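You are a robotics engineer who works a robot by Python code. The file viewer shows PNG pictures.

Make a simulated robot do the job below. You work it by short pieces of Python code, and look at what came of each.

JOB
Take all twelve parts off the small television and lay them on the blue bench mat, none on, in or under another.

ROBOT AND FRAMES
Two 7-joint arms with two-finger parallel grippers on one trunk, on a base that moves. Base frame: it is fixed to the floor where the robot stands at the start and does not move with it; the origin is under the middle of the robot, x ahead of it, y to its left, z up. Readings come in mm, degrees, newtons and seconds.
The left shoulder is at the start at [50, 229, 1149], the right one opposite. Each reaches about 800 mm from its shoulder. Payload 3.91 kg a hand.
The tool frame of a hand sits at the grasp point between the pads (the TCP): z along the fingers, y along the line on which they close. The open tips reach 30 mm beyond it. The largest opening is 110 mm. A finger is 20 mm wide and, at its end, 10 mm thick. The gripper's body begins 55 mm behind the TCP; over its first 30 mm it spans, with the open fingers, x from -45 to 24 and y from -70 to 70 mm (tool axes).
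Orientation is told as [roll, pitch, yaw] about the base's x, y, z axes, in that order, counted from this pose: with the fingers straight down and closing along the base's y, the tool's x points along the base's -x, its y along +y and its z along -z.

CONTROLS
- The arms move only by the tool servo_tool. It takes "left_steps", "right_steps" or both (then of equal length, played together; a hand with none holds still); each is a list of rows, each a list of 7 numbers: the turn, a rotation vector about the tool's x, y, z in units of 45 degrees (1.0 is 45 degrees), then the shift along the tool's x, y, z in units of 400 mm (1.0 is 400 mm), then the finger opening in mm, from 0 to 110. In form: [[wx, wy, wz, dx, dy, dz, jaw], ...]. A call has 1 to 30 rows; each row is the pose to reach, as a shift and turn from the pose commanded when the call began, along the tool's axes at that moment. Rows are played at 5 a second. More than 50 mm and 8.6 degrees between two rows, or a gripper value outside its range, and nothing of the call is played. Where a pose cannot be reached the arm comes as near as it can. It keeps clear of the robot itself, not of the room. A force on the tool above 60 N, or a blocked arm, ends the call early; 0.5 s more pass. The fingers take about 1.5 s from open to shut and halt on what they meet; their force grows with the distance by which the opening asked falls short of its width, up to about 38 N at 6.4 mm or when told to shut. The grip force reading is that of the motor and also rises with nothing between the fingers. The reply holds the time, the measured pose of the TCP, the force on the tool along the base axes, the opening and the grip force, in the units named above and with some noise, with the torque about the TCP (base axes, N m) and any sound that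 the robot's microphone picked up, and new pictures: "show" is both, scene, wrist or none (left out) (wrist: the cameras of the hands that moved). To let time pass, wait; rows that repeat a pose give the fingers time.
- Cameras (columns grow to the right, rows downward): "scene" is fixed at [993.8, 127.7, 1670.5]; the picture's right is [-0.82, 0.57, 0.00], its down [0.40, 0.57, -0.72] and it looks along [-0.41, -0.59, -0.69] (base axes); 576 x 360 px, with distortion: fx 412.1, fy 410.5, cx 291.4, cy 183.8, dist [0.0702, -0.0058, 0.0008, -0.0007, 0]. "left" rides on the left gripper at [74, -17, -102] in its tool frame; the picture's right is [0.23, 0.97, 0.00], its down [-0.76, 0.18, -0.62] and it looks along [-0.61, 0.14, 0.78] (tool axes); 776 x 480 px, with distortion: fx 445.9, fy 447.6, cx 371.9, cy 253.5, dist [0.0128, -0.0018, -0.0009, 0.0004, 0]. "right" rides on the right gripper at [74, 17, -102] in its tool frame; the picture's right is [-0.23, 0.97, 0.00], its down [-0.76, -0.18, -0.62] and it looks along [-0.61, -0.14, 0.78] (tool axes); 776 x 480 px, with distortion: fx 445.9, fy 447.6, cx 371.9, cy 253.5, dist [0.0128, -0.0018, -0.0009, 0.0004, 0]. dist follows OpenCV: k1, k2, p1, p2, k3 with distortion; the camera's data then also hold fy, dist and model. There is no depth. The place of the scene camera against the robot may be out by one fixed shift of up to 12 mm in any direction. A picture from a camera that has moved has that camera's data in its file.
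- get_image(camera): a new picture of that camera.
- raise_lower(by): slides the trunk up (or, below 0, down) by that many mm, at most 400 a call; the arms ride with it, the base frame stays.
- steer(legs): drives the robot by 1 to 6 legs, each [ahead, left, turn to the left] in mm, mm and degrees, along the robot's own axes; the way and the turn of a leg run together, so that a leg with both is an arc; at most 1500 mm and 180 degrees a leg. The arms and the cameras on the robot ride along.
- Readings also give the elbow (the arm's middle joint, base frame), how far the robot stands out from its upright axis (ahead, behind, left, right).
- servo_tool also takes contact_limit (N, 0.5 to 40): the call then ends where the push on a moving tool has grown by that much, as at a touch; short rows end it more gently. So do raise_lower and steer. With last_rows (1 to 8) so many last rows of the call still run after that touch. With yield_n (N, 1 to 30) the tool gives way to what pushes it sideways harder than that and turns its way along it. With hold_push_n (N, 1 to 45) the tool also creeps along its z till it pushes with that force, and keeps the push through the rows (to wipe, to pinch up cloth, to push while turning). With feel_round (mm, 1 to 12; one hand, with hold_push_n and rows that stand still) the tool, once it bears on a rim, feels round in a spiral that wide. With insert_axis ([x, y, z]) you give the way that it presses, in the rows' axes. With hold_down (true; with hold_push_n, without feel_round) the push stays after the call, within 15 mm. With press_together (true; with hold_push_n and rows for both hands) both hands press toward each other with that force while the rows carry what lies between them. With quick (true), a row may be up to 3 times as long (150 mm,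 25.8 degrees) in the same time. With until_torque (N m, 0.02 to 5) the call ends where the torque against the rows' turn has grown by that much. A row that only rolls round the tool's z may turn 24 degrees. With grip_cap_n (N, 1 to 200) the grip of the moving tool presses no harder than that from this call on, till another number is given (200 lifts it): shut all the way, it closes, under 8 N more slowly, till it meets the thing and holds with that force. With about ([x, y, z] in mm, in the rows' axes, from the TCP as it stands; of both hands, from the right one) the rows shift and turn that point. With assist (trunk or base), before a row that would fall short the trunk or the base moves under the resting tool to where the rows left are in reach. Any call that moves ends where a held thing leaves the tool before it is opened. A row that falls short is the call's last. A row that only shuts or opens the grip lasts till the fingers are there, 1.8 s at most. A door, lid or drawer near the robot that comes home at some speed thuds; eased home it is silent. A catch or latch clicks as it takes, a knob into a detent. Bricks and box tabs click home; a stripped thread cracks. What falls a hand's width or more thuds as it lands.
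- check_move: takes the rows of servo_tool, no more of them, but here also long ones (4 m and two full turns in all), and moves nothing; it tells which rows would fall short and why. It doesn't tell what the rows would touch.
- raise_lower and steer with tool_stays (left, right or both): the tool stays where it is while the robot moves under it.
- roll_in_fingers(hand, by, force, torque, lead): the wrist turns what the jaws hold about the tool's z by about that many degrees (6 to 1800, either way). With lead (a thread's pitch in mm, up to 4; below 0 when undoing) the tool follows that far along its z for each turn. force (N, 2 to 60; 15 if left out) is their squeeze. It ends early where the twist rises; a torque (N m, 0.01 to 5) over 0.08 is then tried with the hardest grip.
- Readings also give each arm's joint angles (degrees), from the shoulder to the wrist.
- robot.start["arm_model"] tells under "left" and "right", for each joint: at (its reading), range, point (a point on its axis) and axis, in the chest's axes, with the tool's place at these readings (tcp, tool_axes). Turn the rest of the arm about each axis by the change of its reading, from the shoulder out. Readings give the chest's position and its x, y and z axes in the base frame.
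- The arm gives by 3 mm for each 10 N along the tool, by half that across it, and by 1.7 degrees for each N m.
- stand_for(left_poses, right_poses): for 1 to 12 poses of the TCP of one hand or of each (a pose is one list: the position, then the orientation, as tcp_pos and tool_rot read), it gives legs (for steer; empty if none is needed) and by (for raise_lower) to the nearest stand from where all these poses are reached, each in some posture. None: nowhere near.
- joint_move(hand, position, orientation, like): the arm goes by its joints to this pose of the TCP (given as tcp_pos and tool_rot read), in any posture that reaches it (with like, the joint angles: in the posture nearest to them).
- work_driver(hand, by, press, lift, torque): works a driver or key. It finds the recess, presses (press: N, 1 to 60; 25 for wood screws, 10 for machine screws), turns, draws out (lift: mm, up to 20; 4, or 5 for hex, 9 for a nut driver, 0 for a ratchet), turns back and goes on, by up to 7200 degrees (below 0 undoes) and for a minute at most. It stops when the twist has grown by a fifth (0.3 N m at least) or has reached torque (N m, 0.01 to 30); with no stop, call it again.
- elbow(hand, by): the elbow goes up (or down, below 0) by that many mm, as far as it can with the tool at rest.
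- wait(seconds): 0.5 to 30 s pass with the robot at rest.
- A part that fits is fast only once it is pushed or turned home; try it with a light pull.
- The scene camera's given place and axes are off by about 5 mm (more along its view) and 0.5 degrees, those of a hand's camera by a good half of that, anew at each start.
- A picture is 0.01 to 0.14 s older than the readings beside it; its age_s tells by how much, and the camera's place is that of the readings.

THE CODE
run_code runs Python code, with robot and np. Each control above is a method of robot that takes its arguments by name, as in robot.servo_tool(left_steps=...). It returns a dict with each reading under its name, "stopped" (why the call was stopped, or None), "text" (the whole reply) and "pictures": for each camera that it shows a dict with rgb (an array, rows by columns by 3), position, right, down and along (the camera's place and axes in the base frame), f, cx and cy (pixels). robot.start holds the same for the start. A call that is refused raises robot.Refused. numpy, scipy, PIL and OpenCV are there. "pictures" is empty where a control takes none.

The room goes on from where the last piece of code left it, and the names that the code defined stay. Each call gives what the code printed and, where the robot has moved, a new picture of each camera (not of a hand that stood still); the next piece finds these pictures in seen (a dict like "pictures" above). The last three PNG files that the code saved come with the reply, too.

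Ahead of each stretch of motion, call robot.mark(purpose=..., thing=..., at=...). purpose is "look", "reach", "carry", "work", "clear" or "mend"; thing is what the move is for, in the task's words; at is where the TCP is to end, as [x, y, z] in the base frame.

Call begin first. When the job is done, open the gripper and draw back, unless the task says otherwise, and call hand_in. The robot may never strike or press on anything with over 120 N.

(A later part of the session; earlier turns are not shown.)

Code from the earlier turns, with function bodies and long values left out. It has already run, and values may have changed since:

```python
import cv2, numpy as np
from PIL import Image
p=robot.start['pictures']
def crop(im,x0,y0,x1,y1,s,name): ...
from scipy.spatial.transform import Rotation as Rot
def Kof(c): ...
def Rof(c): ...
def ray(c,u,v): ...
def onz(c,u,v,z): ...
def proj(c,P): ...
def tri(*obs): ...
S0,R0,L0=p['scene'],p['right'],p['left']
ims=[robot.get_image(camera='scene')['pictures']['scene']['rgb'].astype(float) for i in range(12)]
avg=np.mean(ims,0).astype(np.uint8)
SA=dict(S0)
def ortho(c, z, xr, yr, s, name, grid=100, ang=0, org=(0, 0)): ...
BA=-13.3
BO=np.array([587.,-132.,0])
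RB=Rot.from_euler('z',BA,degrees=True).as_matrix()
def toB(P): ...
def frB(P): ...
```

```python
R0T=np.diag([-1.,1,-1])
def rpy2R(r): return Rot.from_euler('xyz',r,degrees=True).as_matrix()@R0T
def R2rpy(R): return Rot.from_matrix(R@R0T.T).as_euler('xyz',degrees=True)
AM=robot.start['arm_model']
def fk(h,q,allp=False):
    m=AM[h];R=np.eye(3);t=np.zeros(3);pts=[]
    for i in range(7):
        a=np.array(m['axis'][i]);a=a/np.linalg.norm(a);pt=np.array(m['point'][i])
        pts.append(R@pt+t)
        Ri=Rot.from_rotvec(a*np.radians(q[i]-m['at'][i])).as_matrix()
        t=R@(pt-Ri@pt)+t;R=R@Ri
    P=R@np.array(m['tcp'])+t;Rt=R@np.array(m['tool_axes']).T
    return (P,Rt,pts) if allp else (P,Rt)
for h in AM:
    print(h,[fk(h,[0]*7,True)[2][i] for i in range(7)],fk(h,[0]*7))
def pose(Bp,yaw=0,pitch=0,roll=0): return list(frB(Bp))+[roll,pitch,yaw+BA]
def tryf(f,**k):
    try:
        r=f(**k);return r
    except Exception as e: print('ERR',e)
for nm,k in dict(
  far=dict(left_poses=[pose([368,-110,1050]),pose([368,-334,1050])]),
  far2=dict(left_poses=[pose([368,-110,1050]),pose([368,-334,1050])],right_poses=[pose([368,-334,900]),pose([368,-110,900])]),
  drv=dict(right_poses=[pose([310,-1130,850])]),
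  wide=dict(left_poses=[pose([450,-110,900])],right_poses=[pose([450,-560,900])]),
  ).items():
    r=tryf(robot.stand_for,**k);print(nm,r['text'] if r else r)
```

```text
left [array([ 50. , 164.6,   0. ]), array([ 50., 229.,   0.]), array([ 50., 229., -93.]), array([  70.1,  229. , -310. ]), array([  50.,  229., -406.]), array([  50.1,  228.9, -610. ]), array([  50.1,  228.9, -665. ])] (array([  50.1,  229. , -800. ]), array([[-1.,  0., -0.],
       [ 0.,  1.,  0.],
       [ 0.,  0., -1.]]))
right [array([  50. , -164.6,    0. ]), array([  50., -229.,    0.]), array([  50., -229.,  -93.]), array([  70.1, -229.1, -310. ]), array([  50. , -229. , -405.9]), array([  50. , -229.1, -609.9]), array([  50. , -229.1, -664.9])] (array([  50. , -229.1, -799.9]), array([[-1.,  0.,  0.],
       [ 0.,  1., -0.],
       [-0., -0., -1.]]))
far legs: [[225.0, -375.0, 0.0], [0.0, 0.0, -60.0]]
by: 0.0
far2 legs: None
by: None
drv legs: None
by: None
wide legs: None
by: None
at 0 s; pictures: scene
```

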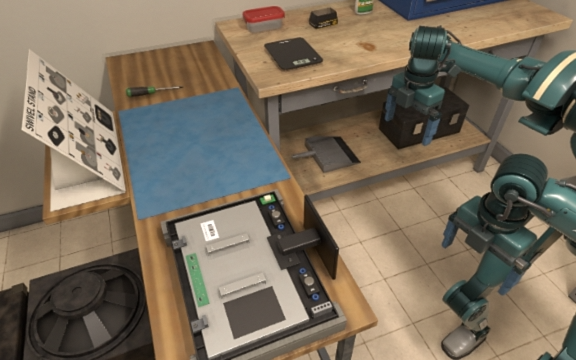

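```python
from scipy.optimize import least_squares
from scipy.spatial.transform import Slerp
def RBt(yaw=0,pitch=0,roll=0):
    # tool orientation in the bench frame: pitch<0 points the fingers ahead (along the hand's own heading)
    return RB@Rot.from_euler('xyz',[roll,pitch,yaw],degrees=True).as_matrix()@R0T
def ik(h,P,R,stand,q0=None,zc=1148.2):
    X,Y,hd=stand;Rc=RB@Rot.from_euler('z',hd,degrees=True).as_matrix();c=frB([X,Y,zc])
    Pl=Rc.T@(np.array(P)-c);Rl=Rc.T@R
    q0=np.array(AM[h]['at'] if q0 is None else q0,float);rg=np.array(AM[h]['range'])
    def f(q):
        p_,r_=fk(h,q);return np.r_[p_-Pl,Rot.from_matrix(r_@Rl.T).as_rotvec()*300,0.01*(q-q0)]
    s=least_squares(f,np.clip(q0,rg[:,0]+2.1,rg[:,1]-2.1),bounds=(rg[:,0]+2,rg[:,1]-2))
    pts=fk(h,s.x,True)[2]
    return s.x,round(float(np.linalg.norm(s.fun[:6])),1),toB(Rc@pts[3]+c)
for st in [(-310,-555,0),(-310,-555,-10)]:
    print(st)
    for nm,h,P,R in [('key','left',[112,-45,905],RBt(0)),('spk90','left',[112,-110,905],RBt(-90)),('spk+90','left',[112,-110,905],RBt(90)),('spk2','left',[112,-327,905],RBt(-90)),
      ('mat','left',[60,-700,860],RBt(-90)),('mat','left',[170,-700,860],RBt(-90)),('mat','left',[170,-700,860],RBt(0)),('mat','left',[60,-800,860],RBt(-90)),
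      ('drv20','right',[300,-1130,850],RBt(0,-20)),('drv30','right',[300,-1130,850],RBt(0,-30)),('drv40','right',[300,-1130,850],RBt(0,-40))]:
        print(nm,*ik(h,frB(P),R,st))
for pit in (-20,-30,-45):
    r=robot.stand_for(right_poses=[list(frB([300,-1130,850]))+list(R2rpy(RBt(0,pit)))]);print(pit,r['text'])
    if r.get('legs'): print(toB([r['legs'][0][0],r['legs'][0][1],0]))
print(toB(onz(R0,112,10,0)),toB(onz(S0,408,19,890)),toB(onz(S0,364,14,890)))
for n,(u,v) in dict(hb=(126,92),hf=(156,89.7),tip=(183,87.3)).items(): print(n,toB(onz(S0,u,v,840)))
```

```text
(-310, -555, 0)
key [ 71.3  79.4 -77.5  87.3  86.9 -83.9   7.7] 0.0 [-186.3  -25.  1127.8]
spk90 [ 71.8  77.3 -78.2  97.2  85.3 -84.6 -70.3] 0.0 [-175.8  -27.9 1124.9]
spk+90 [ 70.1  77.2 -76.2  97.2  85.  -85.  109.7] 0.0 [-175.9  -28.1 1122.8]
spk2 [ 72.9  53.9 -79.  111.7  79.7 -90.9 -33.3] 0.0 [ -69.3  -87.  1093.6]
mat [ 74.1 -10.3 -91.3  77.2  74.4 -88.1  -2.1] 0.0 [  29.7 -401.2 1065.3]
mat [ 75.5 -18.  -86.7  45.4  74.7 -85.8 -26.4] 0.0 [  19.7 -440.9 1077.1]
mat [ 73.6 -18.2 -82.9  45.3  70.4 -87.6  63. ] 0.0 [  17.2 -441.8 1069.3]
mat [ 72.8 -21.  -90.   64.1  72.5 -84.5  -4.7] 40.1 [   9.5 -455.8 1064.5]
drv20 [  85.4   58.1 -109.    57.7  -90.    46.2 -170. ] 69.2 [  -81.3 -1037.2  1127.3]
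drv30 [  85.1   61.1 -111.4   60.6  -90.    34.5 -170. ] 55.4 [  -94.9 -1046.2  1126.8]
drv40 [  84.1   63.5 -113.5   62.7  -90.    21.9 -170. ] 43.5 [ -106.7 -1053.1  1124.2]
(-310, -555, -10)
key [ 77.3  96.7 -88.4  93.6  90.8 -78.9   6.8] 0.0 [-182.8  -29.9 1152.3]
spk90 [ 76.1  94.9 -86.8 104.   88.5 -79.4 -70.7] 0.0 [-172.9  -31.3 1150.8]
spk+90 [ 76.3  94.8 -87.  104.   88.5 -79.4 109.3] 0.0 [-172.8  -31.3 1150.7]
spk2 [ 71.5  70.3 -79.4 120.5  81.2 -87.2 -30.1] 0.0 [ -55.5  -77.8 1112.6]
mat [ 73.8   1.9 -89.9  87.5  73.8 -88.8   5.8] 0.0 [  70.9 -399.7 1061.6]
mat [ 75.2  -1.4 -86.   62.8  74.9 -87.  -15.9] 0.0 [  69.1 -417.4 1070.6]
mat [ 72.1  -1.8 -80.8  62.7  69.7 -90.2  73.1] 0.0 [  64.5 -418.5 1056.1]
mat [ 74.1 -18.4 -89.3  59.5  74.1 -87.3  -1.8] 0.0 [  31.4 -501.3 1069.7]
drv20 [  84.9   42.3 -108.5   50.6  -90.    46.3 -170. ] 82.8 [  -97.5 -1022.6  1120.4]
drv30 [  84.3   44.9 -110.1   53.1  -90.    35.3 -170. ] 67.4 [ -108.8 -1031.8  1118.1]
drv40 [  83.1   47.2 -111.8   55.   -90.    23.4 -170. ] 54.3 [ -119.4 -1039.2  1113.9]
-20 legs: [[150.0, -600.0, 0.0], [0.0, 0.0, 15.0]]
by: -100.0
[-317.6 -556.     0. ]
-30 legs: [[150.0, -600.0, 0.0], [0.0, 0.0, 15.0]]
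by: -100.0
[-317.6 -556.     0. ]
-45 legs: [[150.0, -600.0, 0.0]]
by: -100.0
[-317.6 -556.     0. ]
[ -64.8 -920.3    0. ] [ -854.5 -1223.8   890. ] [ -698.3 -1351.7   890. ]
hb [  410.5 -1139.3   840. ]
hf [  305.7 -1117.7   840. ]
tip [  208.7 -1099.7   840. ]
at 0 s; pictures: scene
```

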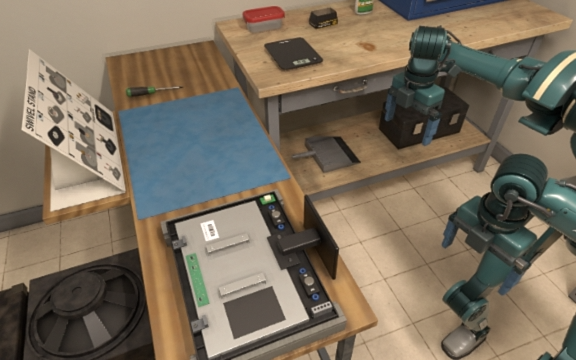

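```python
ST=dict(robot.start); PICS={}
def upd(r):
    for k,v in r.items():
        if k not in('pictures','text'): ST[k]=v
    return r
def tcp(h): return np.array(ST[h+'_tcp_pos'],float),rpy2R(ST[h+'_tool_rot'])
def brief(r=None,hs=('left','right')):
    if r is not None:
        if r.get('stopped'): print('STOPPED',r['stopped'])
        for l in r['text'].split('\n'):
            if not any(l.startswith(s) for s in('left_','right_','t:','trunk','robot x','stands','chest','at ')): print('  >',l)
    for h in hs:
        P,R=tcp(h)
        print(h,'B',toB(P),'rpyB',Rot.from_matrix(RB.T@R@R0T.T).as_euler('xyz',degrees=True),'F',np.array(ST[h+'_contact_force'])@RB,'M',np.round(np.array(ST[h+'_moment'])@RB,2).tolist(),'w',ST[h+'_grip_width'],'g',ST[h+'_grasp_force'],'q',np.round(ST[h+'_joint angles']).astype(int).tolist())
def stand():
    x,y,hd=ST['robot x, y, heading'];b=toB([x,y,0]);return (b[0],b[1],hd-BA)
def drive(X,Y,hd,**k):
    x,y,h0=ST['robot x, y, heading'];d=(frB([X,Y,0])-[x,y,0])[:2]
    c,s=np.cos(np.radians(h0)),np.sin(np.radians(h0));d=np.array([c*d[0]+s*d[1],-s*d[0]+c*d[1]])
    th=np.radians(hd+BA-h0)
    if abs(th)>1e-3: d=np.linalg.solve(np.array([[np.sin(th),np.cos(th)-1],[1-np.cos(th),np.sin(th)]])/th,d)
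    r=upd(robot.steer(legs=[[float(d[0]),float(d[1]),float(np.degrees(th))]],**k));print('stand',np.array(stand()));return r
def snap(cam,name=None,n=4):
    rs=[robot.get_image(camera=cam) for i in range(n)]
    cs=[r['pictures'][cam] for r in rs];c=dict(cs[-1])
    c['rgb']=np.mean([x['rgb'].astype(float) for x in cs],0).round().astype(np.uint8)
    for k in('position','right','down','along'): c[k]=np.mean([x[k] for x in cs],0)
    if name: PICS[name]=c
    return c
robot.mark(purpose='reach',thing='screwdriver',at=frB([322,-1121,855]).tolist())
r=drive(-425,-335,13.3);brief(r)
a=snap('left','L1');b=snap('right','R1')
crop(a['rgb'],150,0,650,330,3,'a.png')
```

```text
stand [-429.6 -335.9   12.9]
left B [  52.5 -282.3 1048.2] rpyB [ 0.1  0.1 13.1] F [ 0.3 -0.9  0.1] M [0.04, 0.02, -0.02] w 109.7 g 0.1 q [88, -1, -70, 71, 82, -108, 70]
right B [ -30.1 -639.4 1086.3] rpyB [ 0.1  0.1 13. ] F [-0.1  0.7  0.6] M [0.02, 0.0, 0.03] w 110.0 g 0.1 q [64, 85, -36, 122, -76, 115, -141]
at 4 s; pictures: scene, right, left, a.png
```

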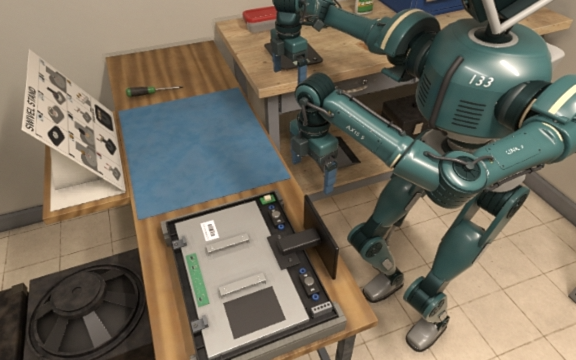

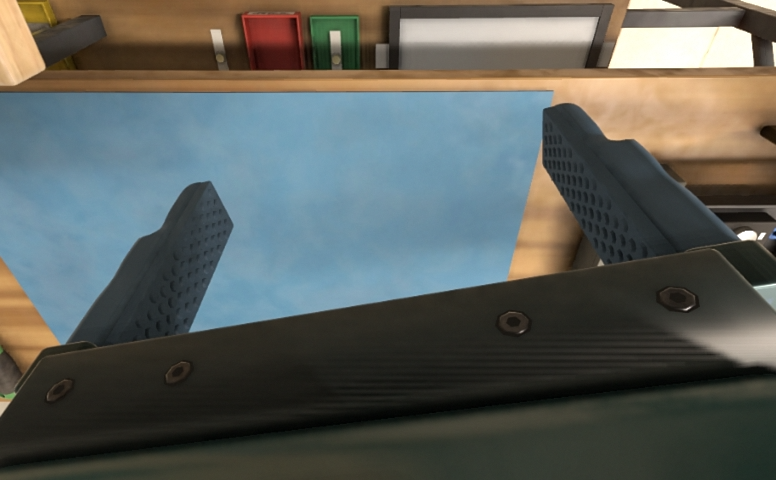

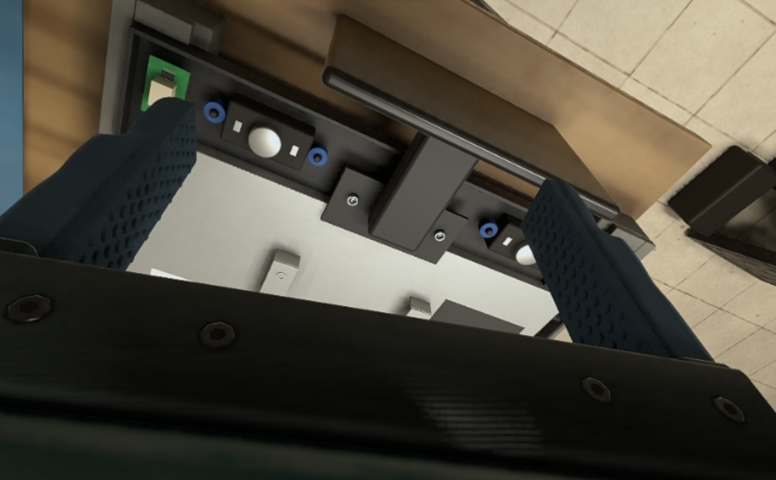

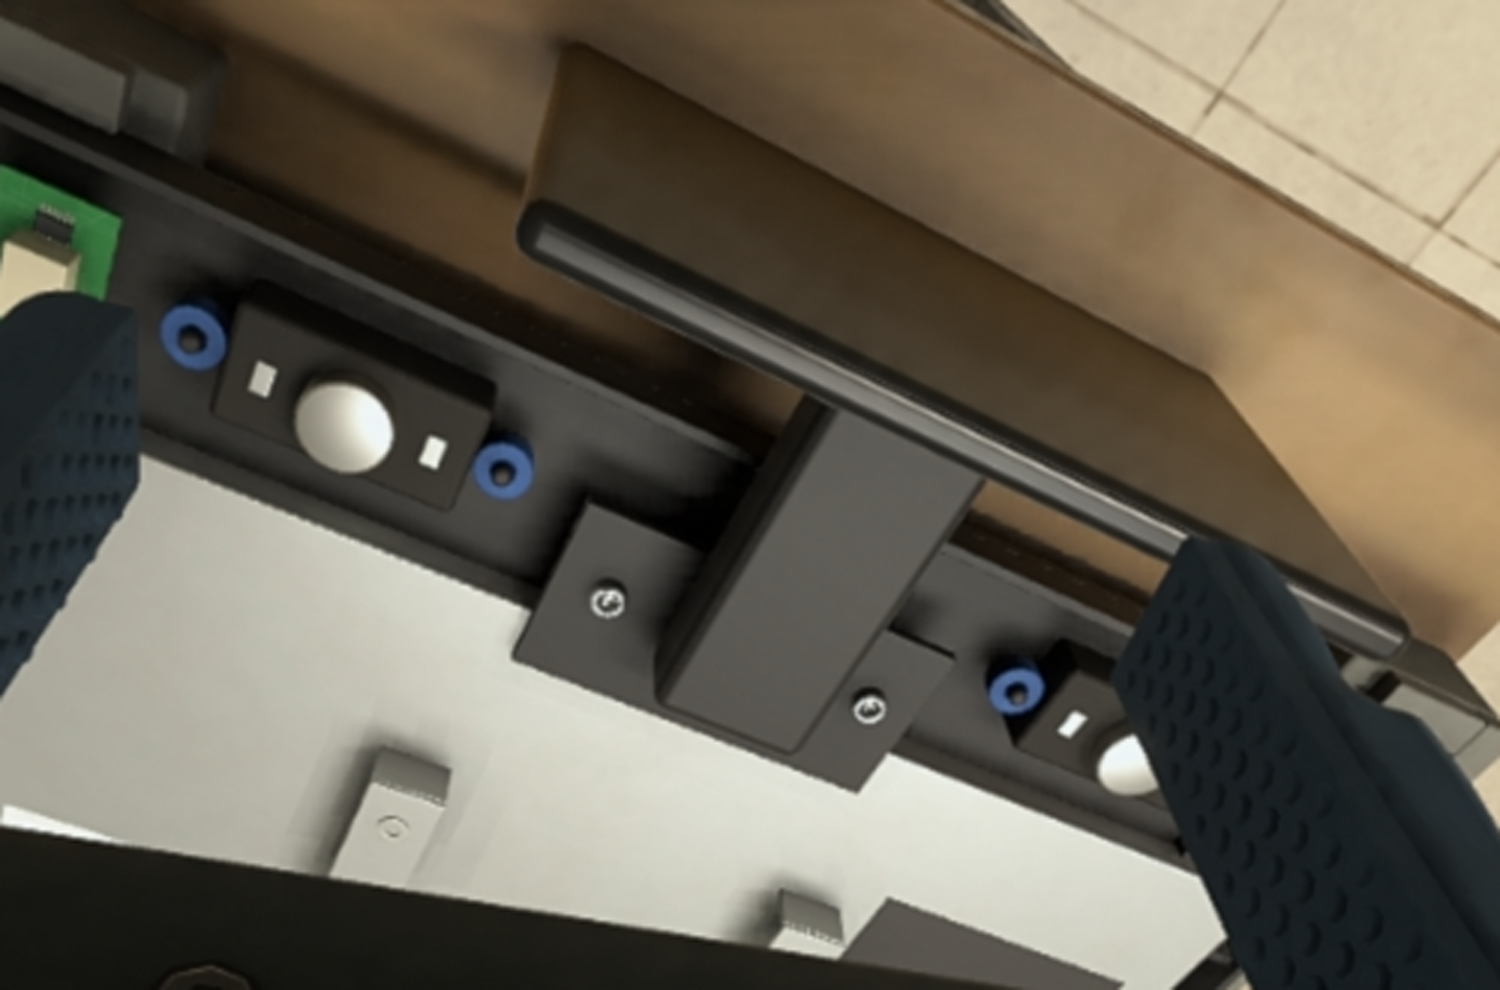

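```python
L1,R1=PICS['L1'],PICS['R1']
def cs(x,y): return (SA,150+(x+.5)/6-.5,180+(y+.5)/6-.5)
def cl(x,y): return (L1,150+(x+.5)/3-.5,(y+.5)/3-.5)
def T(n,*o):
    P,e=tri(*o);print(n,toB(P),e);return toB(P)
T('screwR',cs(775,341),cl(607,602));T('screwL',cs(842,478),cl(869,709))
T('grom1',cs(729,161),cl(193,338));T('grom2',cs(786,278),cl(503,470));T('grom3',cs(916,544),cl(1016,690))
T('magnetR',cs(757,203),cl(344,425));T('plateFR',cs(703,344),cl(514,657));T('plateFL',cs(790,538),cl(858,791));T('plateNL',cs(900,496),cl(954,655))
T('baseTopR',cs(936,92),cl(535,230));T('baseTopL',cs(1122,408),cl(1400,645));T('darkcorner',cs(735,637),cl(889,899))
T('barRhole',cs(565,345),cl(393,827));T('neckFL',cs(800,424),cl(795,753));T('IRcorner',cs(753,128),cl(122,218))
T('benchcorner',(SA,376.5,321),(L1,710.5,148));T('matNL',(SA,290,178),(R1,552,91.5))
T('side bench corner',(SA,259,89.5),(R1,22,84));T('side bench corner low',(SA,260,97.5),(R1,45,68))
crop(R1['rgb'],0,0,200,140,5,'a.png');crop(L1['rgb'],320,170,470,270,8,'b.png')
```

```text
screwR [ 135.  -253.6  885. ] [2.4, 2.4]
screwL [ 134.5 -182.3  883.7] [3.0, 3.0]
grom1 [ 117.7 -355.2  883. ] [1.2, 1.2]
grom2 [ 117.6 -287.1  879.8] [2.1, 2.1]
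grom3 [ 117.6 -148.6  876.2] [3.0, 3.0]
magnetR [ 117.4 -321.4  891. ] [1.9, 1.9]
plateFR [ 161.4 -266.3  880.7] [2.4, 2.4]
plateFL [ 161.6 -168.   878.2] [3.3, 3.3]
plateNL [ 115.1 -169.7  878. ] [2.5, 2.5]
baseTopR [  45.4 -303.5  948.1] [2.8, 2.8]
baseTopL [  44.6 -132.3  944.1] [2.9, 2.9]
darkcorner [ 194.5 -137.3  874.7] [3.1, 3.1]
barRhole [ 215.1 -276.6  893.1] [2.2, 2.2]
neckFL [ 144.2 -199.9  900.6] [2.3, 2.3]
IRcorner [ 100.9 -373.   880.7] [2.0, 2.0]
benchcorner [  2.3  -2.7 819.8] [3.9, 3.9]
matNL [  13.4 -493.1  828.5] [3.4, 3.4]
side bench corner [ -17.7 -848.   921.2] [2.6, 2.6]
side bench corner low [ -19.  -850.8  889.3] [0.8, 0.8]
at 4 s; pictures: a.png, b.png
```

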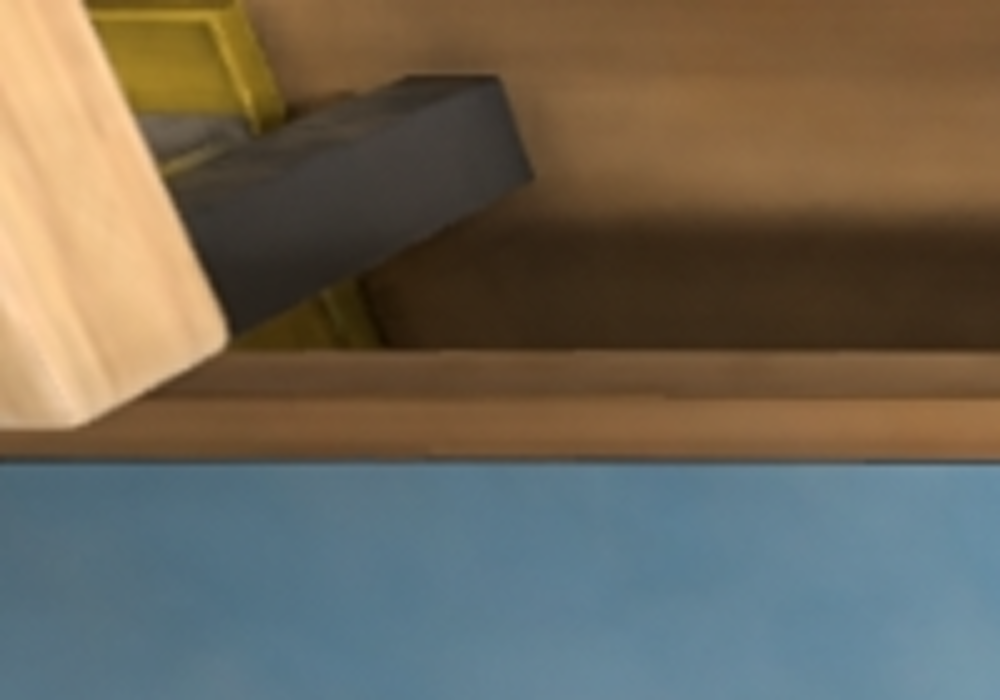

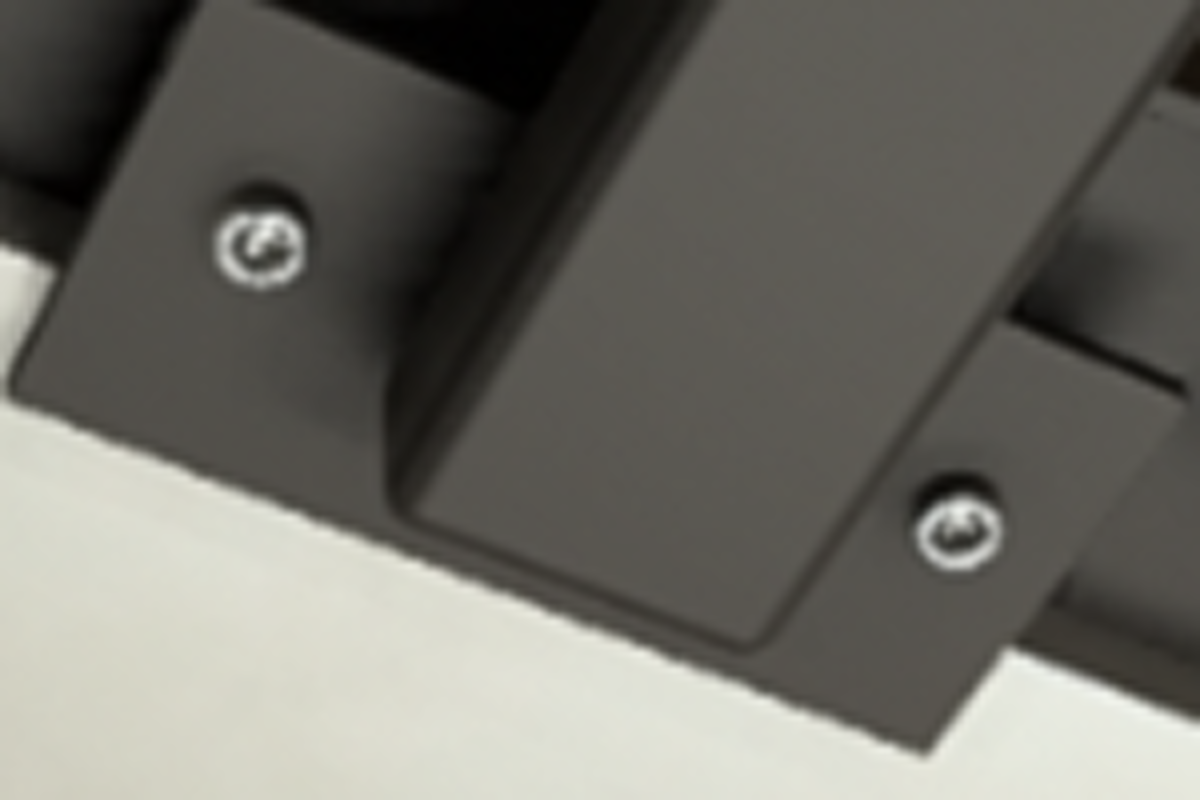

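```python
r=drive(-309,-543,13.3);brief(r)
a=snap('left','L2');b=snap('right','R2')
crop(b['rgb'],0,100,300,400,4,'a.png')
```

```text
stand [-304.2 -541.5   13.3]
left B [ 171.9 -486.1 1048.8] rpyB [ 0.   0.  13.5] F [ 0.1  0.1 -0.4] M [0.0, -0.01, -0.02] w 109.7 g 0.0 q [88, -1, -70, 71, 82, -108, 70]
right B [  92.6 -844.3 1087.2] rpyB [ 0.1  0.  13.4] F [ 0.2 -0.1 -0.1] M [0.03, 0.02, -0.02] w 110.0 g 0.1 q [64, 85, -36, 122, -76, 115, -141]
at 6 s; pictures: scene, right, left, a.png
```

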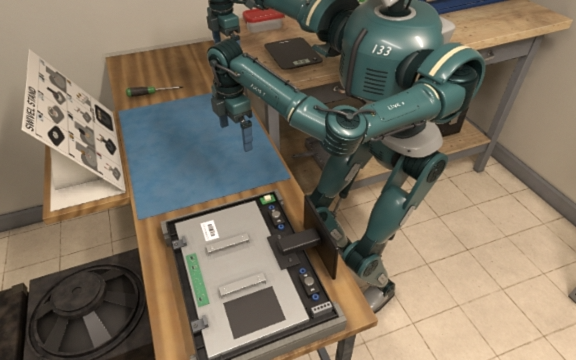

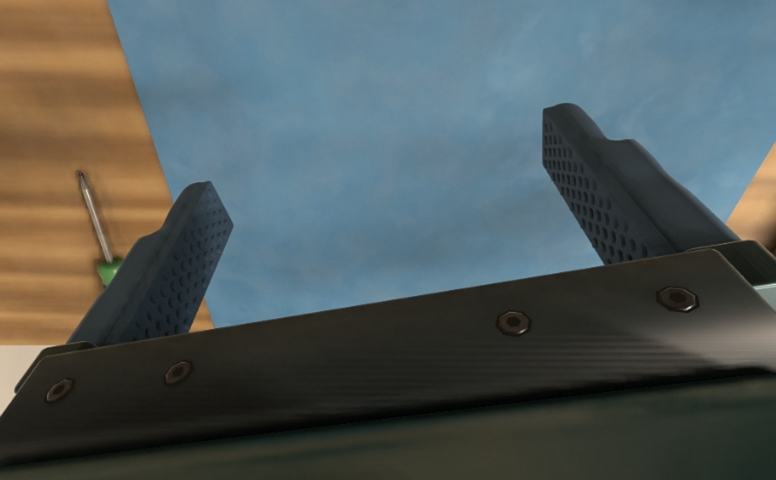

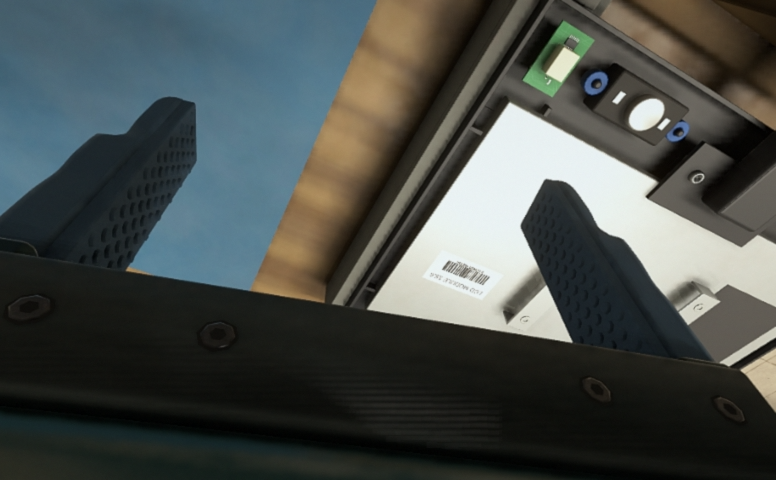

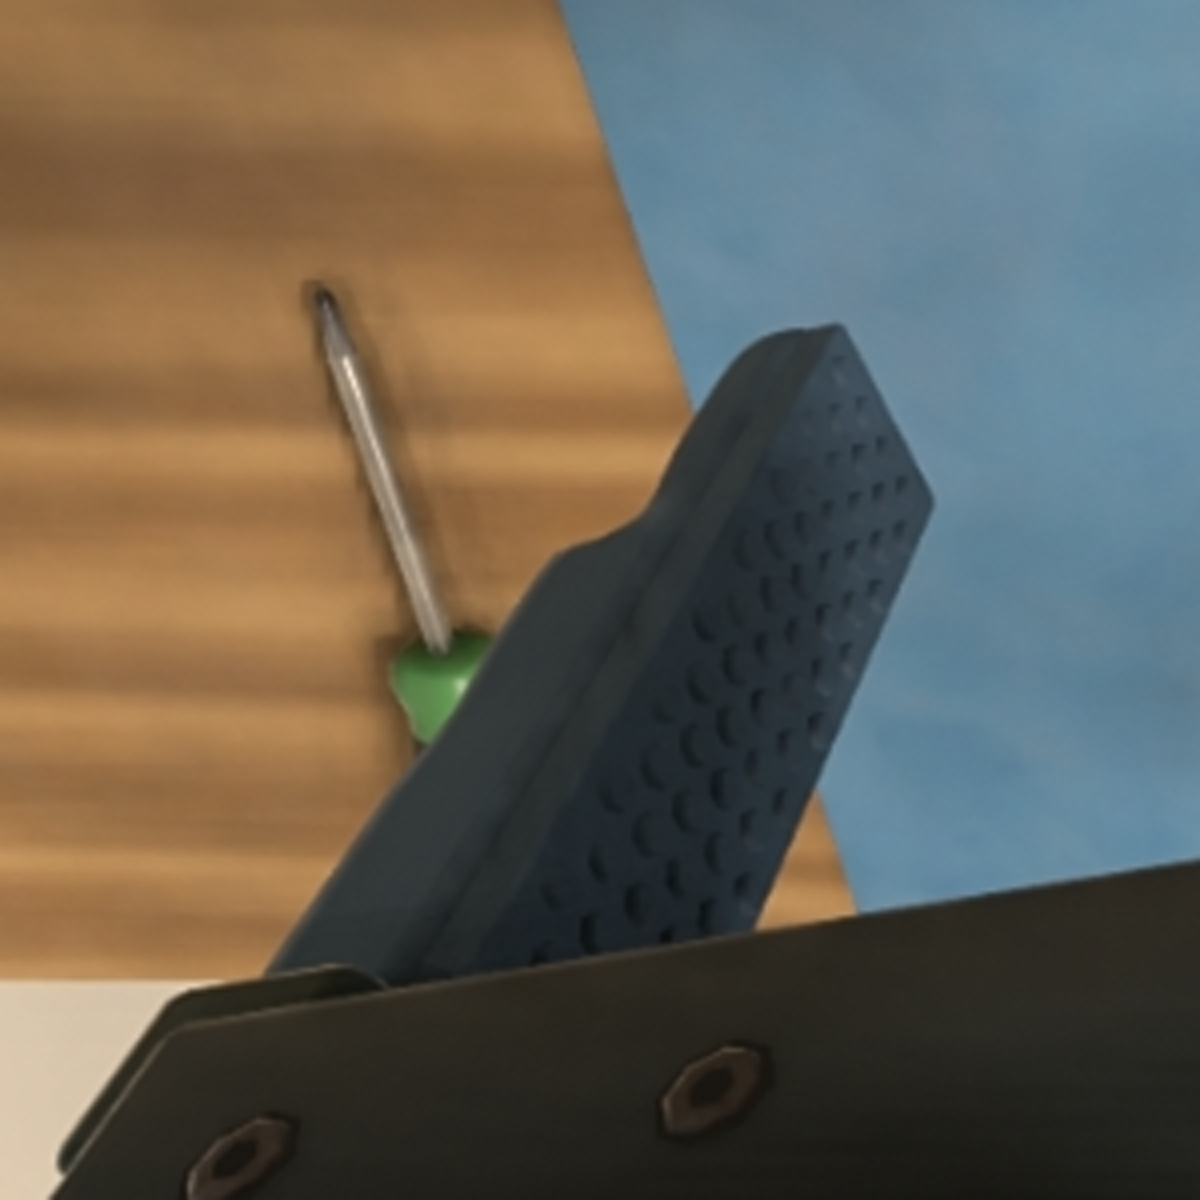

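```python
L2,R2=PICS['L2'],PICS['R2']
S2=snap('scene','S2',8)
crop(S2['rgb'],115,72,195,108,16,'a.png')
crop(L2['rgb'],480,0,776,220,5,'b.png')
T('tip',(S2,183,87.3),(R2,80.3,171.5));T('neck',(S2,157,89.4),(R2,109.5,262))
print(toB(onz(R2,80.3,171.5,826)),toB(onz(R2,109.5,262,837)))
def path(h,wps,step=40,astep=7.5,start=None,ease=True):
    # wps: list of (P,R,jaw); smooth path through them; returns absolute poses
    P0,Rr0=tcp(h) if start is None else start[:2]
    j0=JAW[h] if start is None else start[2]
    Ps=np.array([P0]+[w[0] for w in wps]);Rs=Rot.from_matrix([Rr0]+[w[1] for w in wps]);Js=np.array([j0]+[w[2] for w in wps],float)
    L=[max(np.linalg.norm(Ps[i+1]-Ps[i])/step,np.degrees((Rs[i+1]*Rs[i].inv()).magnitude())/astep,0.3) for i in range(len(wps))]
    s=np.r_[0,np.cumsum(L)];N=400;ss=np.linspace(0,s[-1],N)
    Pd=np.stack([np.interp(ss,s,Ps[:,k]) for k in range(3)],1)
    if len(wps)>1:  # round the corners
        w=max(1,int(min(0.9,0.45*min(L))/s[-1]*N));pad=np.r_[2*Pd[0]-Pd[w:0:-1],Pd,2*Pd[-1]-Pd[-2:-w-2:-1]]
        Pd=np.stack([np.convolve(pad[:,k],np.ones(2*w+1)/(2*w+1),'valid') for k in range(3)],1)
    sl=Slerp(s,Rs)
    def at(f):
        x=min(max(f,0),1)*s[-1];return np.array([np.interp(x,ss,Pd[:,k]) for k in range(3)]),sl(x).as_matrix(),float(np.interp(x,s,Js))
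    return at,s[-1]
def prof(n):
    v=np.ones(n)
    if n>=3: v[0]=0.55;v[-1]=0.45
    if n>=6: v[-2]=0.8;v[-1]=0.35;v[0]=0.5
    return np.cumsum(v)/v.sum(),v.sum()
def torows(P0,Rr0,poses):
    return [list(Rot.from_matrix(Rr0.T@R).as_rotvec()/np.radians(45))+list(Rr0.T@(P-P0)/400)+[float(np.clip(j,0,110))] for P,R,j in poses]
JAW={'left':110.,'right':110.}
def plan(step=40,astep=7.5,**W):
    ps={h:path(h,W[h],step,astep) for h in W};Lm=max(v[1] for v in ps.values())
    n=1
    while prof(n)[1]<Lm-1e-6:n+=1
    return {h:[ps[h][0](f) for f in prof(n)[0]] for h in W},n
def go(left=None,right=None,step=40,astep=7.5,hold=0,show='none',**k):
    W={h:w for h,w in(('left',left),('right',right)) if w is not None}
    ps,n=plan(step,astep,**W)
    for h in ps: ps[h]+= [ps[h][-1]]*hold
    n+=hold;nc=-(-n//30);m=-(-n//nc)
    ref={h:tcp(h) for h in W}
    for i in range(0,n,m):
        a={h+'_steps':[[float(x) for x in row] for row in torows(*ref[h],ps[h][i:i+m])] for h in W}
        r=upd(robot.servo_tool(**a,**k))
        for h in W: ref[h]=ps[h][i:i+m][-1][:2];JAW[h]=ps[h][i:i+m][-1][2]
        if r['stopped']: break
    brief(r,tuple(W));return r
def chk(left=None,right=None,step=60,astep=12):
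    W={h:w for h,w in(('left',left),('right',right)) if w is not None}
    while True:
        ps,n=plan(step,astep,**W)
        if n<=30:break
        step*=1.2;astep*=1.2
    r=robot.check_move(**{h+'_steps':[[float(x) for x in row] for row in torows(*tcp(h),ps[h])] for h in W});print(n,r['text']);return r
def W_(Bp,yaw=0,pitch=0,jaw=110,roll=0): return (frB(Bp),RBt(yaw,pitch,roll),jaw)
def sim(h,wps,st=None,every=3,zc=None,q=None):
    at,L=path(h,wps);q=np.array(ST[h+'_joint angles']) if q is None else q;n=int(L)+1
    for i in range(1,n+1):
        P,R,j=at(i/n);q,e,el=ik(h,P,R,st or stand(),q,zc or ST['chest position'][2])
        if i%every==0 or i==n or e>1: print(i,toB(P),np.round(q).astype(int),e,el.round())
    return q
print('flipped')
wf=[W_([150,-930,1050],-60,0,90),W_([230,-1050,1000],-135,10,70),W_([280,-1112,930],-191,28,60),W_([322,-1121,857],-191,28,60)]
chk(right=wf);sim('right',wf)
print('plain')
wp=[W_([280,-1112,930],-11,-30,60),W_([322,-1121,857],-11,-30,60)]
chk(right=wp);sim('right',wp)
```

```text
tip [  207.  -1100.8   837.2] [2.4, 2.4]
neck [  301.5 -1105.3   846.1] [1.4, 1.4]
[  210.8 -1106.8   826. ] [  307.4 -1110.7   837. ]
flipped
21 right hand would fall short: row 17 (row 17: joint 7 at its end (1 is at the shoulder); short by 13.0 mm and 206.0 degrees; another posture of the arm reaches the last pose; with assist the robot looks for a place from which the rows are in reach)
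3 [ 110.1 -870.4 1075.9] [  69   88  -45  117  -79  111 -128] 0.0 [ -105. -1048.  1154.]
6 [ 127.6 -896.5 1064.6] [  67   90  -47  112  -82  109 -112] 0.0 [ -111. -1050.  1155.]
9 [ 145.  -922.6 1053.2] [ 66  90 -48 106 -85 107 -96] 0.0 [ -113. -1050.  1155.]
12 [ 166.9 -955.4 1039.4] [ 64  90 -50  98 -86 103 -82] 0.0 [ -113. -1050.  1154.]
15 [ 190.6 -990.9 1024.6] [ 63  89 -51  88 -87  99 -69] 0.0 [ -108. -1049.  1151.]
18 [  214.2 -1026.3  1009.9] [ 62  87 -51  78 -88  95 -56] 0.0 [  -98. -1045.  1145.]
21 [  236.4 -1057.9   991.1] [ 61  86 -52  70 -88  87 -41] 0.0 [  -93. -1043.  1141.]
24 [  255.4 -1081.5   964.4] [ 56  88 -56  70 -86  72 -23] 0.0 [ -103. -1047.  1143.]
27 [  274.5 -1105.2   937.7] [ 53  88 -59  70 -90  58  -1] 0.0 [ -104. -1047.  1140.]
30 [  322. -1121.   857.] [ 52  72 -60  47 -92  50  -4] 0.0 [  -45. -1013.  1089.]
plain
9 right hand would fall short: row 8, 9 (row 8: joint 7 at its end (1 is at the shoulder); short by 34.0 mm and 0.0 degrees; another posture of the arm reaches the last pose; with assist the robot looks for a place from which the rows are in reach)
3 [ 150.4 -926.9 1038.7] [  58   97  -46  112  -87   91 -156] 0.0 [ -146. -1057.  1175.]
6 [  208.2 -1009.4   990.2] [  54   98  -55   98  -92   71 -163] 0.0 [ -148. -1057.  1175.]
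9 [  266.  -1091.6   941.5] [  51   91  -59   77  -92   55 -170] 0.0 [ -118. -1052.  1151.]
10 [  284.9 -1110.1   919.2] [  95   88 -108   71  -91   48 -170] 4.8 [ -101. -1046.  1146.]
11 [  303.5 -1117.    889.1] [  79   83  -96   65  -90   43 -170] 13.1 [  -78. -1037.  1136.]
12 [  322. -1121.   857.] [  69   78  -90   59  -90   40 -170] 21.6 [  -57. -1026.  1119.]
at 6 s; pictures: scene, a.png, b.png
```

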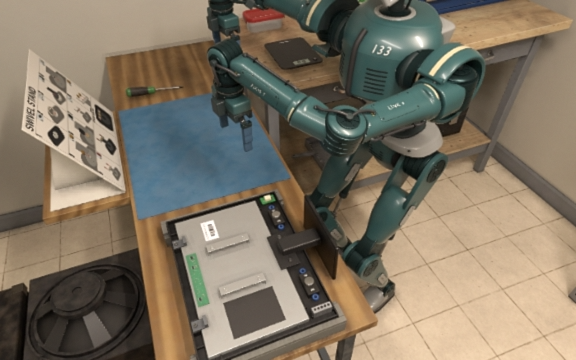

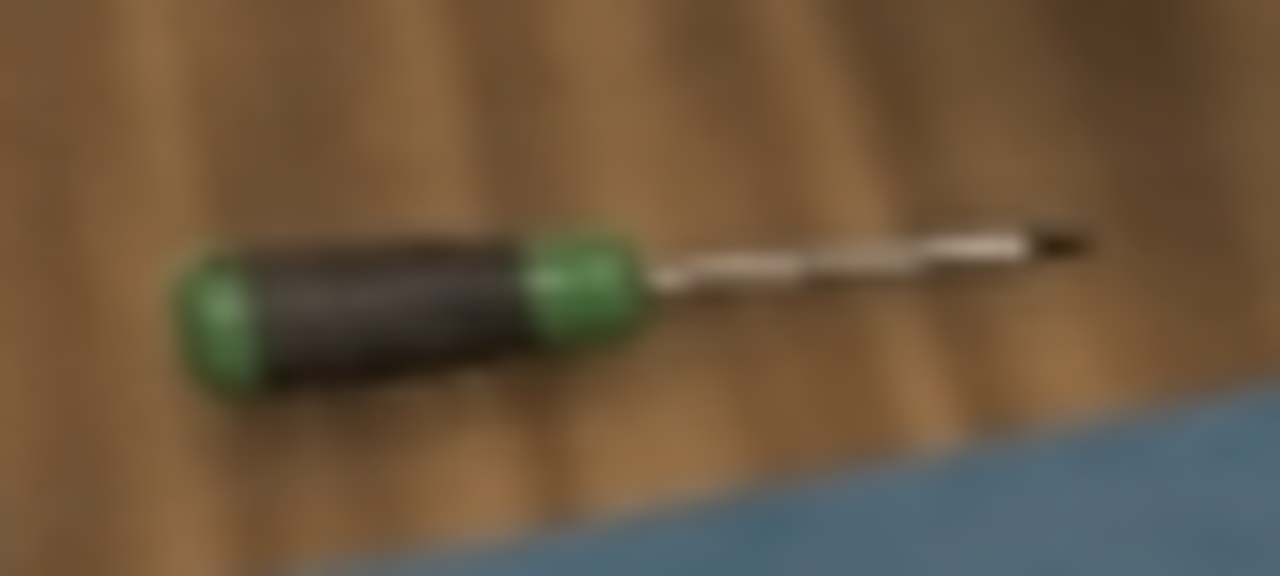

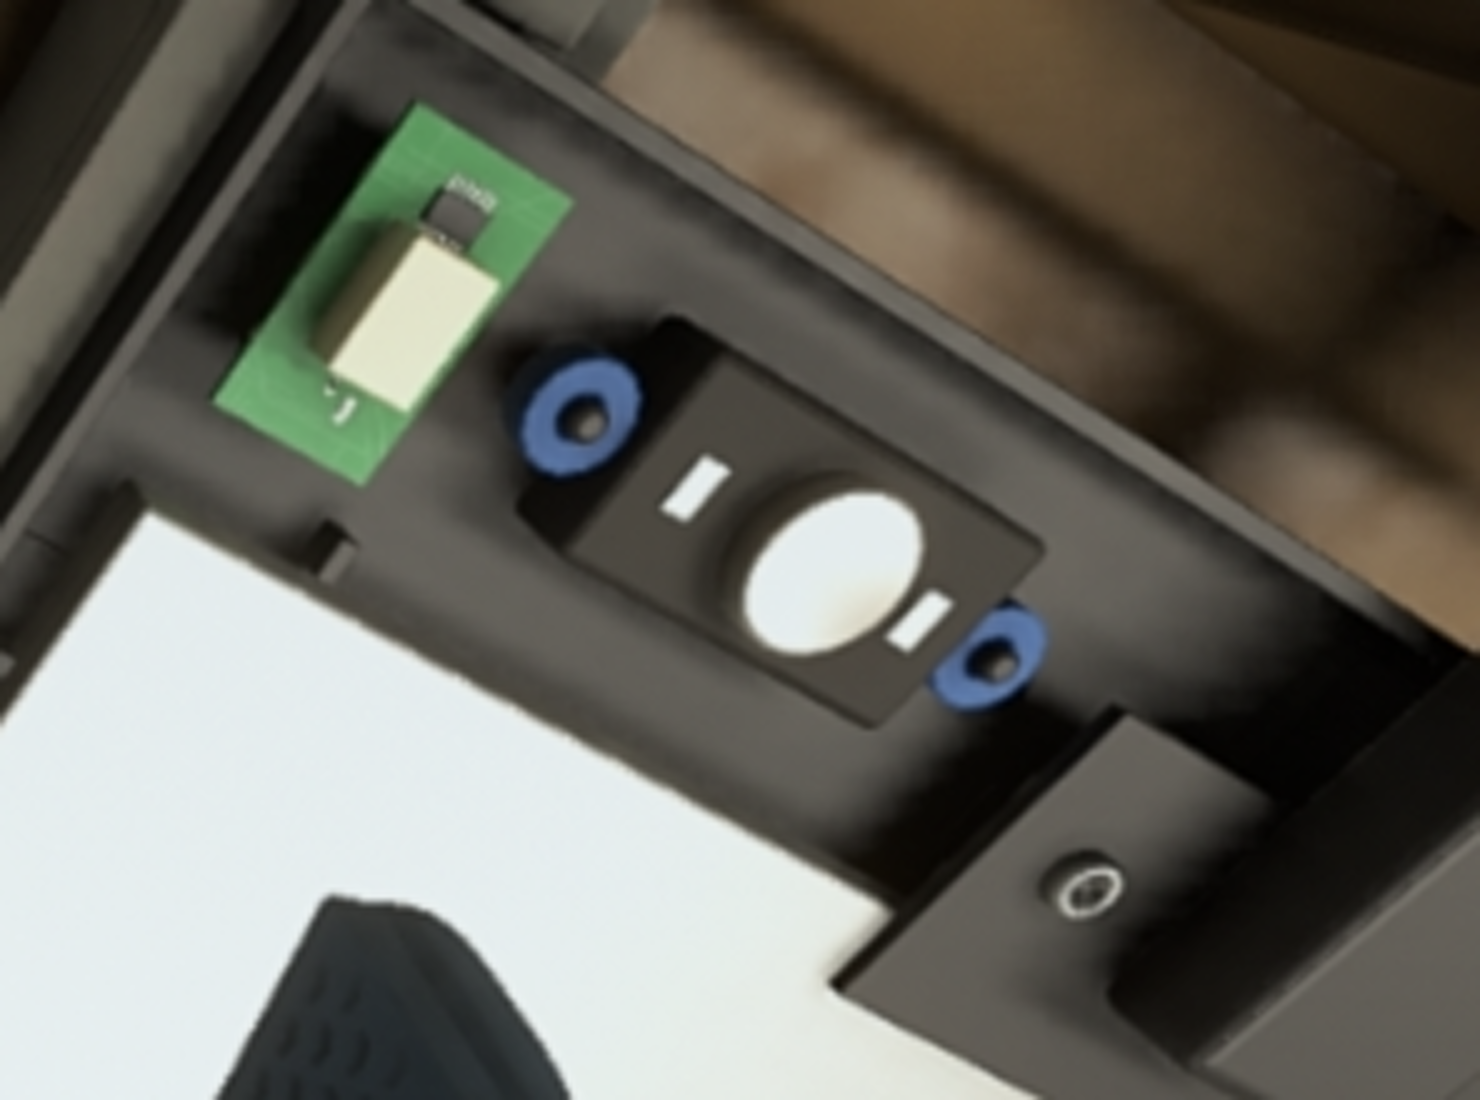

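```python
def torows(P0,Rr0,poses):
    out=[];prev=np.zeros(3)
    for P,R,j in poses:
        v=Rot.from_matrix(Rr0.T@R).as_rotvec();a=np.linalg.norm(v)
        if a>1e-6:
            v2=v/a*(a-2*np.pi)
            if np.linalg.norm(v2-prev)<np.linalg.norm(v-prev): v=v2
        prev=v
        out.append(list(v/np.radians(45))+list(Rr0.T@(P-P0)/400)+[float(np.clip(j,0,110))])
    return out
wf=[W_([165,-950,1045],-60,5,90),W_([235,-1055,990],-135,16,70),W_([283,-1109,925],-182.5,26,60)]
r=chk(right=wf+[W_([312,-1111,858],-182.5,26,60)])
if 'short' not in r['text']:
    robot.mark(purpose='reach',thing='screwdriver',at=frB([312,-1111,858]).tolist())
    go(right=wf,astep=8)
    c=snap('right','R3');crop(c['rgb'],180,0,600,330,3,'a.png')
```

```text
20 every row is in reach
  > right joints allow a turn about the tool's z of: [170.0, -160.0]
right B [  281.7 -1107.5   926.4] rpyB [  0.   26.  177.3] F [-0.1  0.6 -0.1] M [-0.01, -0.04, -0.03] w 60.6 g 0.1 q [42, 85, -47, 66, -89, 58, -6]
at 12 s; pictures: scene, right, a.png
```

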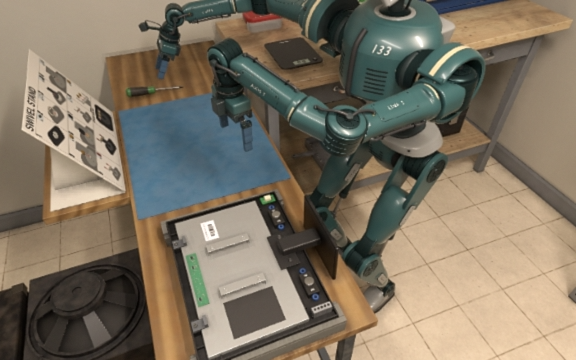

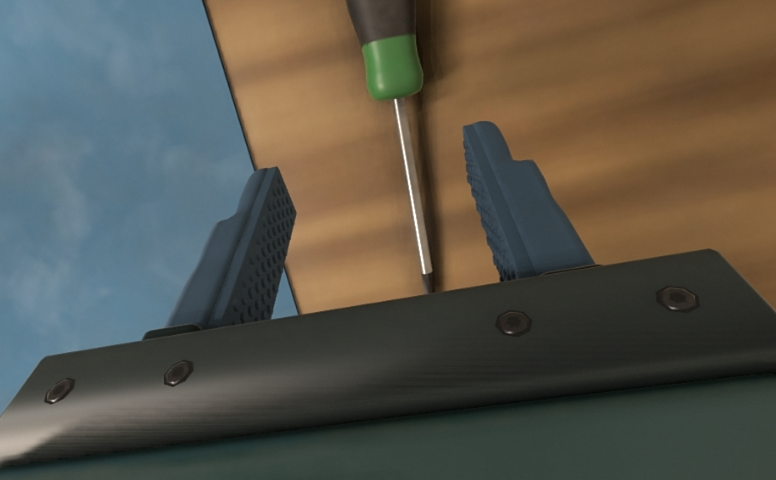

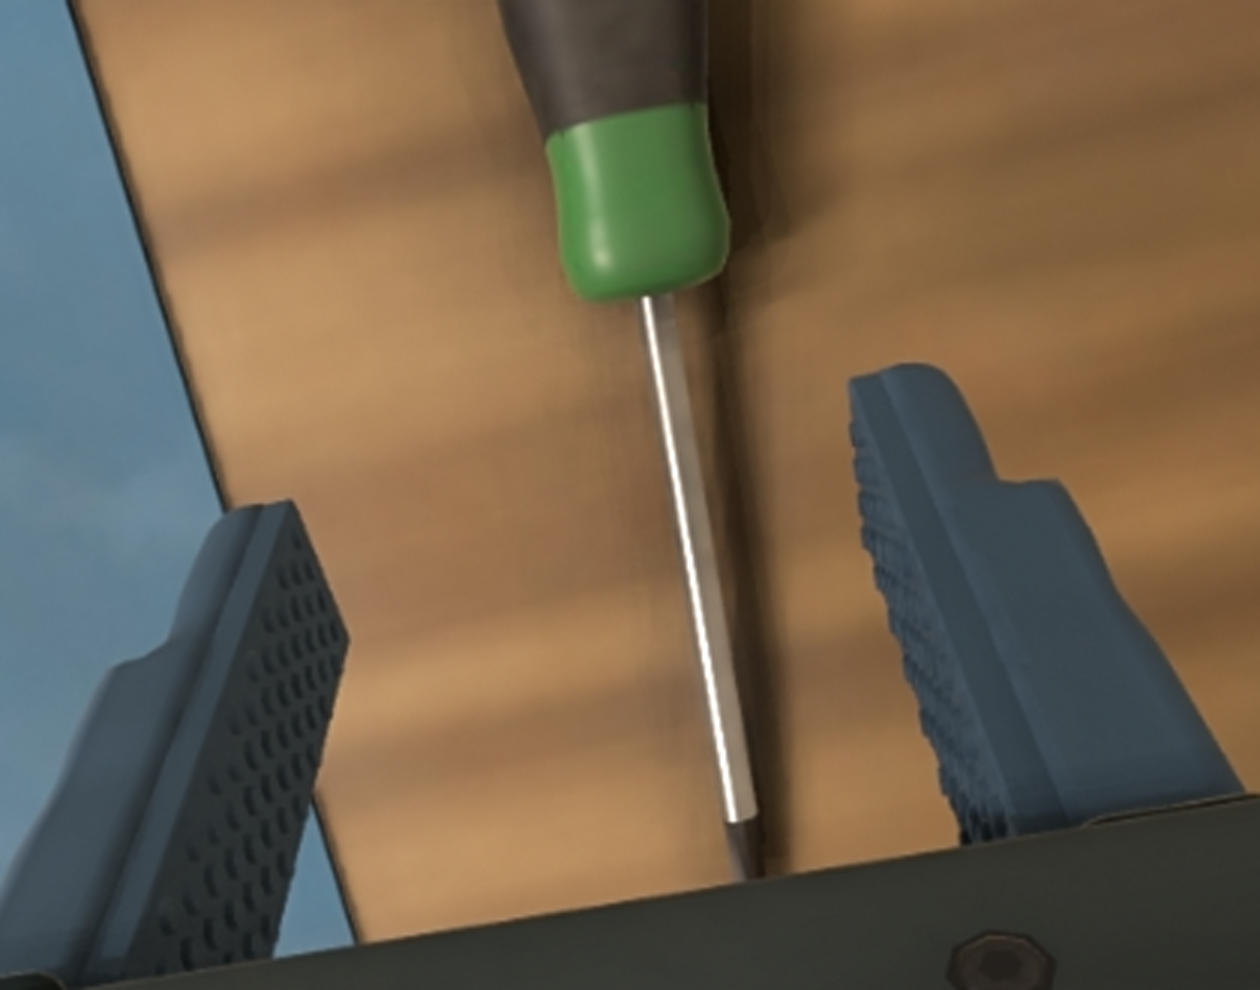

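```python
R3=PICS['R3']
def cr(x,y): return (R3,180+(x+.5)/3-.5,(y+.5)/3-.5)
T('neck',cr(657,296),(R2,109.5,262));T('blacktip',cr(741,818),(R2,82.5,180))
for z in (835,840): print(z,[toB(onz(*cr(*q),z)) for q in [(657,296),(741,818),(547,140),(705,103),(560,255),(729,235),(500,0),(710,0)]])
P,R=tcp('right')
for x,y in [(10,-30.3),(-10,-30.3),(10,30.3),(-10,30.3)]: print(x,y,proj(R3,P+R@[x,y,30]))
P,R=np.array(robot.start['right_tcp_pos']),rpy2R(robot.start['right_tool_rot'])
for x,y in [(10,-55),(-10,-55),(10,55),(-10,55)]: print('R',x,y,proj(R0,P+R@[x,y,30]))
P,R=np.array(robot.start['left_tcp_pos']),rpy2R(robot.start['left_tool_rot'])
for x,y in [(10,-55),(-10,-55),(10,55),(-10,55)]: print('L',x,y,proj(L0,P+R@[x,y,30]))
def gam(im,g=0.55): return (255*(im/255.)**g).astype(np.uint8)
def tiles(lst,name,s=8,h=40,g=1,cols=4):
    ts=[]
    for c,u,v in lst:
        u0,v0=int(round(u))-h,int(round(v))-h
        im=cv2.copyMakeBorder(c['rgb'],200,200,200,200,0)[v0+200:v0+200+2*h,u0+200:u0+200+2*h]
        t=cv2.resize(gam(im,g),None,fx=s,fy=s,interpolation=cv2.INTER_CUBIC)
        for k in range(2*h):
            if (u0+k)%10==0: x=int((k+.5)*s);cv2.line(t,(x,0),(x,10),(255,255,0),1);cv2.putText(t,str(u0+k),(x-12,22),0,0.4,(255,255,0),1)
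            if (v0+k)%10==0: x=int((k+.5)*s);cv2.line(t,(0,x),(10,x),(255,255,0),1);cv2.putText(t,str(v0+k),(12,x+4),0,0.4,(255,255,0),1)
        ts.append(t)
    while len(ts)%cols and len(ts)>cols: ts.append(ts[0]*0)
    Image.fromarray(np.vstack([np.hstack(ts[i:i+cols]) for i in range(0,len(ts),cols)])).save(name)
tiles([(R2,220,203),(R2,550,137),(L2,190,131),(L2,535,203)],'a.png',7,45,0.6,2)
```

```text
neck [  326.5 -1125.2   816.1] [2.1, 2.1]
blacktip [  232.6 -1119.6   806.4] [3.6, 3.6]
835 [array([  326. , -1124.1,   835. ]), array([  242.9, -1118.2,   835. ]), array([  351.6, -1113.4,   835. ]), array([  350.1, -1137.2,   835. ]), array([  335.5, -1111.2,   835. ]), array([  331.5, -1136.6,   835. ]), array([  371.8, -1111.5,   835. ]), array([  363.2, -1141. ,   835. ])]
840 [array([  325.4, -1124.2,   840. ]), array([  244.3, -1118.4,   840. ]), array([  350.5, -1113.7,   840. ]), array([  349., -1137.,   840.]), array([  334.8, -1111.6,   840. ]), array([  330.8, -1136.3,   840. ]), array([  370.1, -1111.8,   840. ]), array([  361.8, -1140.7,   840. ])]
10 -30.3 [271.  176.9]
-10 -30.3 [291.2 225.1]
10 30.3 [452.8 138. ]
-10 30.3 [459.6 192.1]
R 10 -55 [208.1 192.8]
R -10 -55 [232.6 238.9]
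R 10 55 [540.4 122. ]
R -10 55 [540.1 178.8]
L 10 -55 [200.7 117.5]
L -10 -55 [201.2 175.1]
L 10 55 [535.4 189.3]
L -10 55 [510.7 236. ]
at 12 s; pictures: a.png
```

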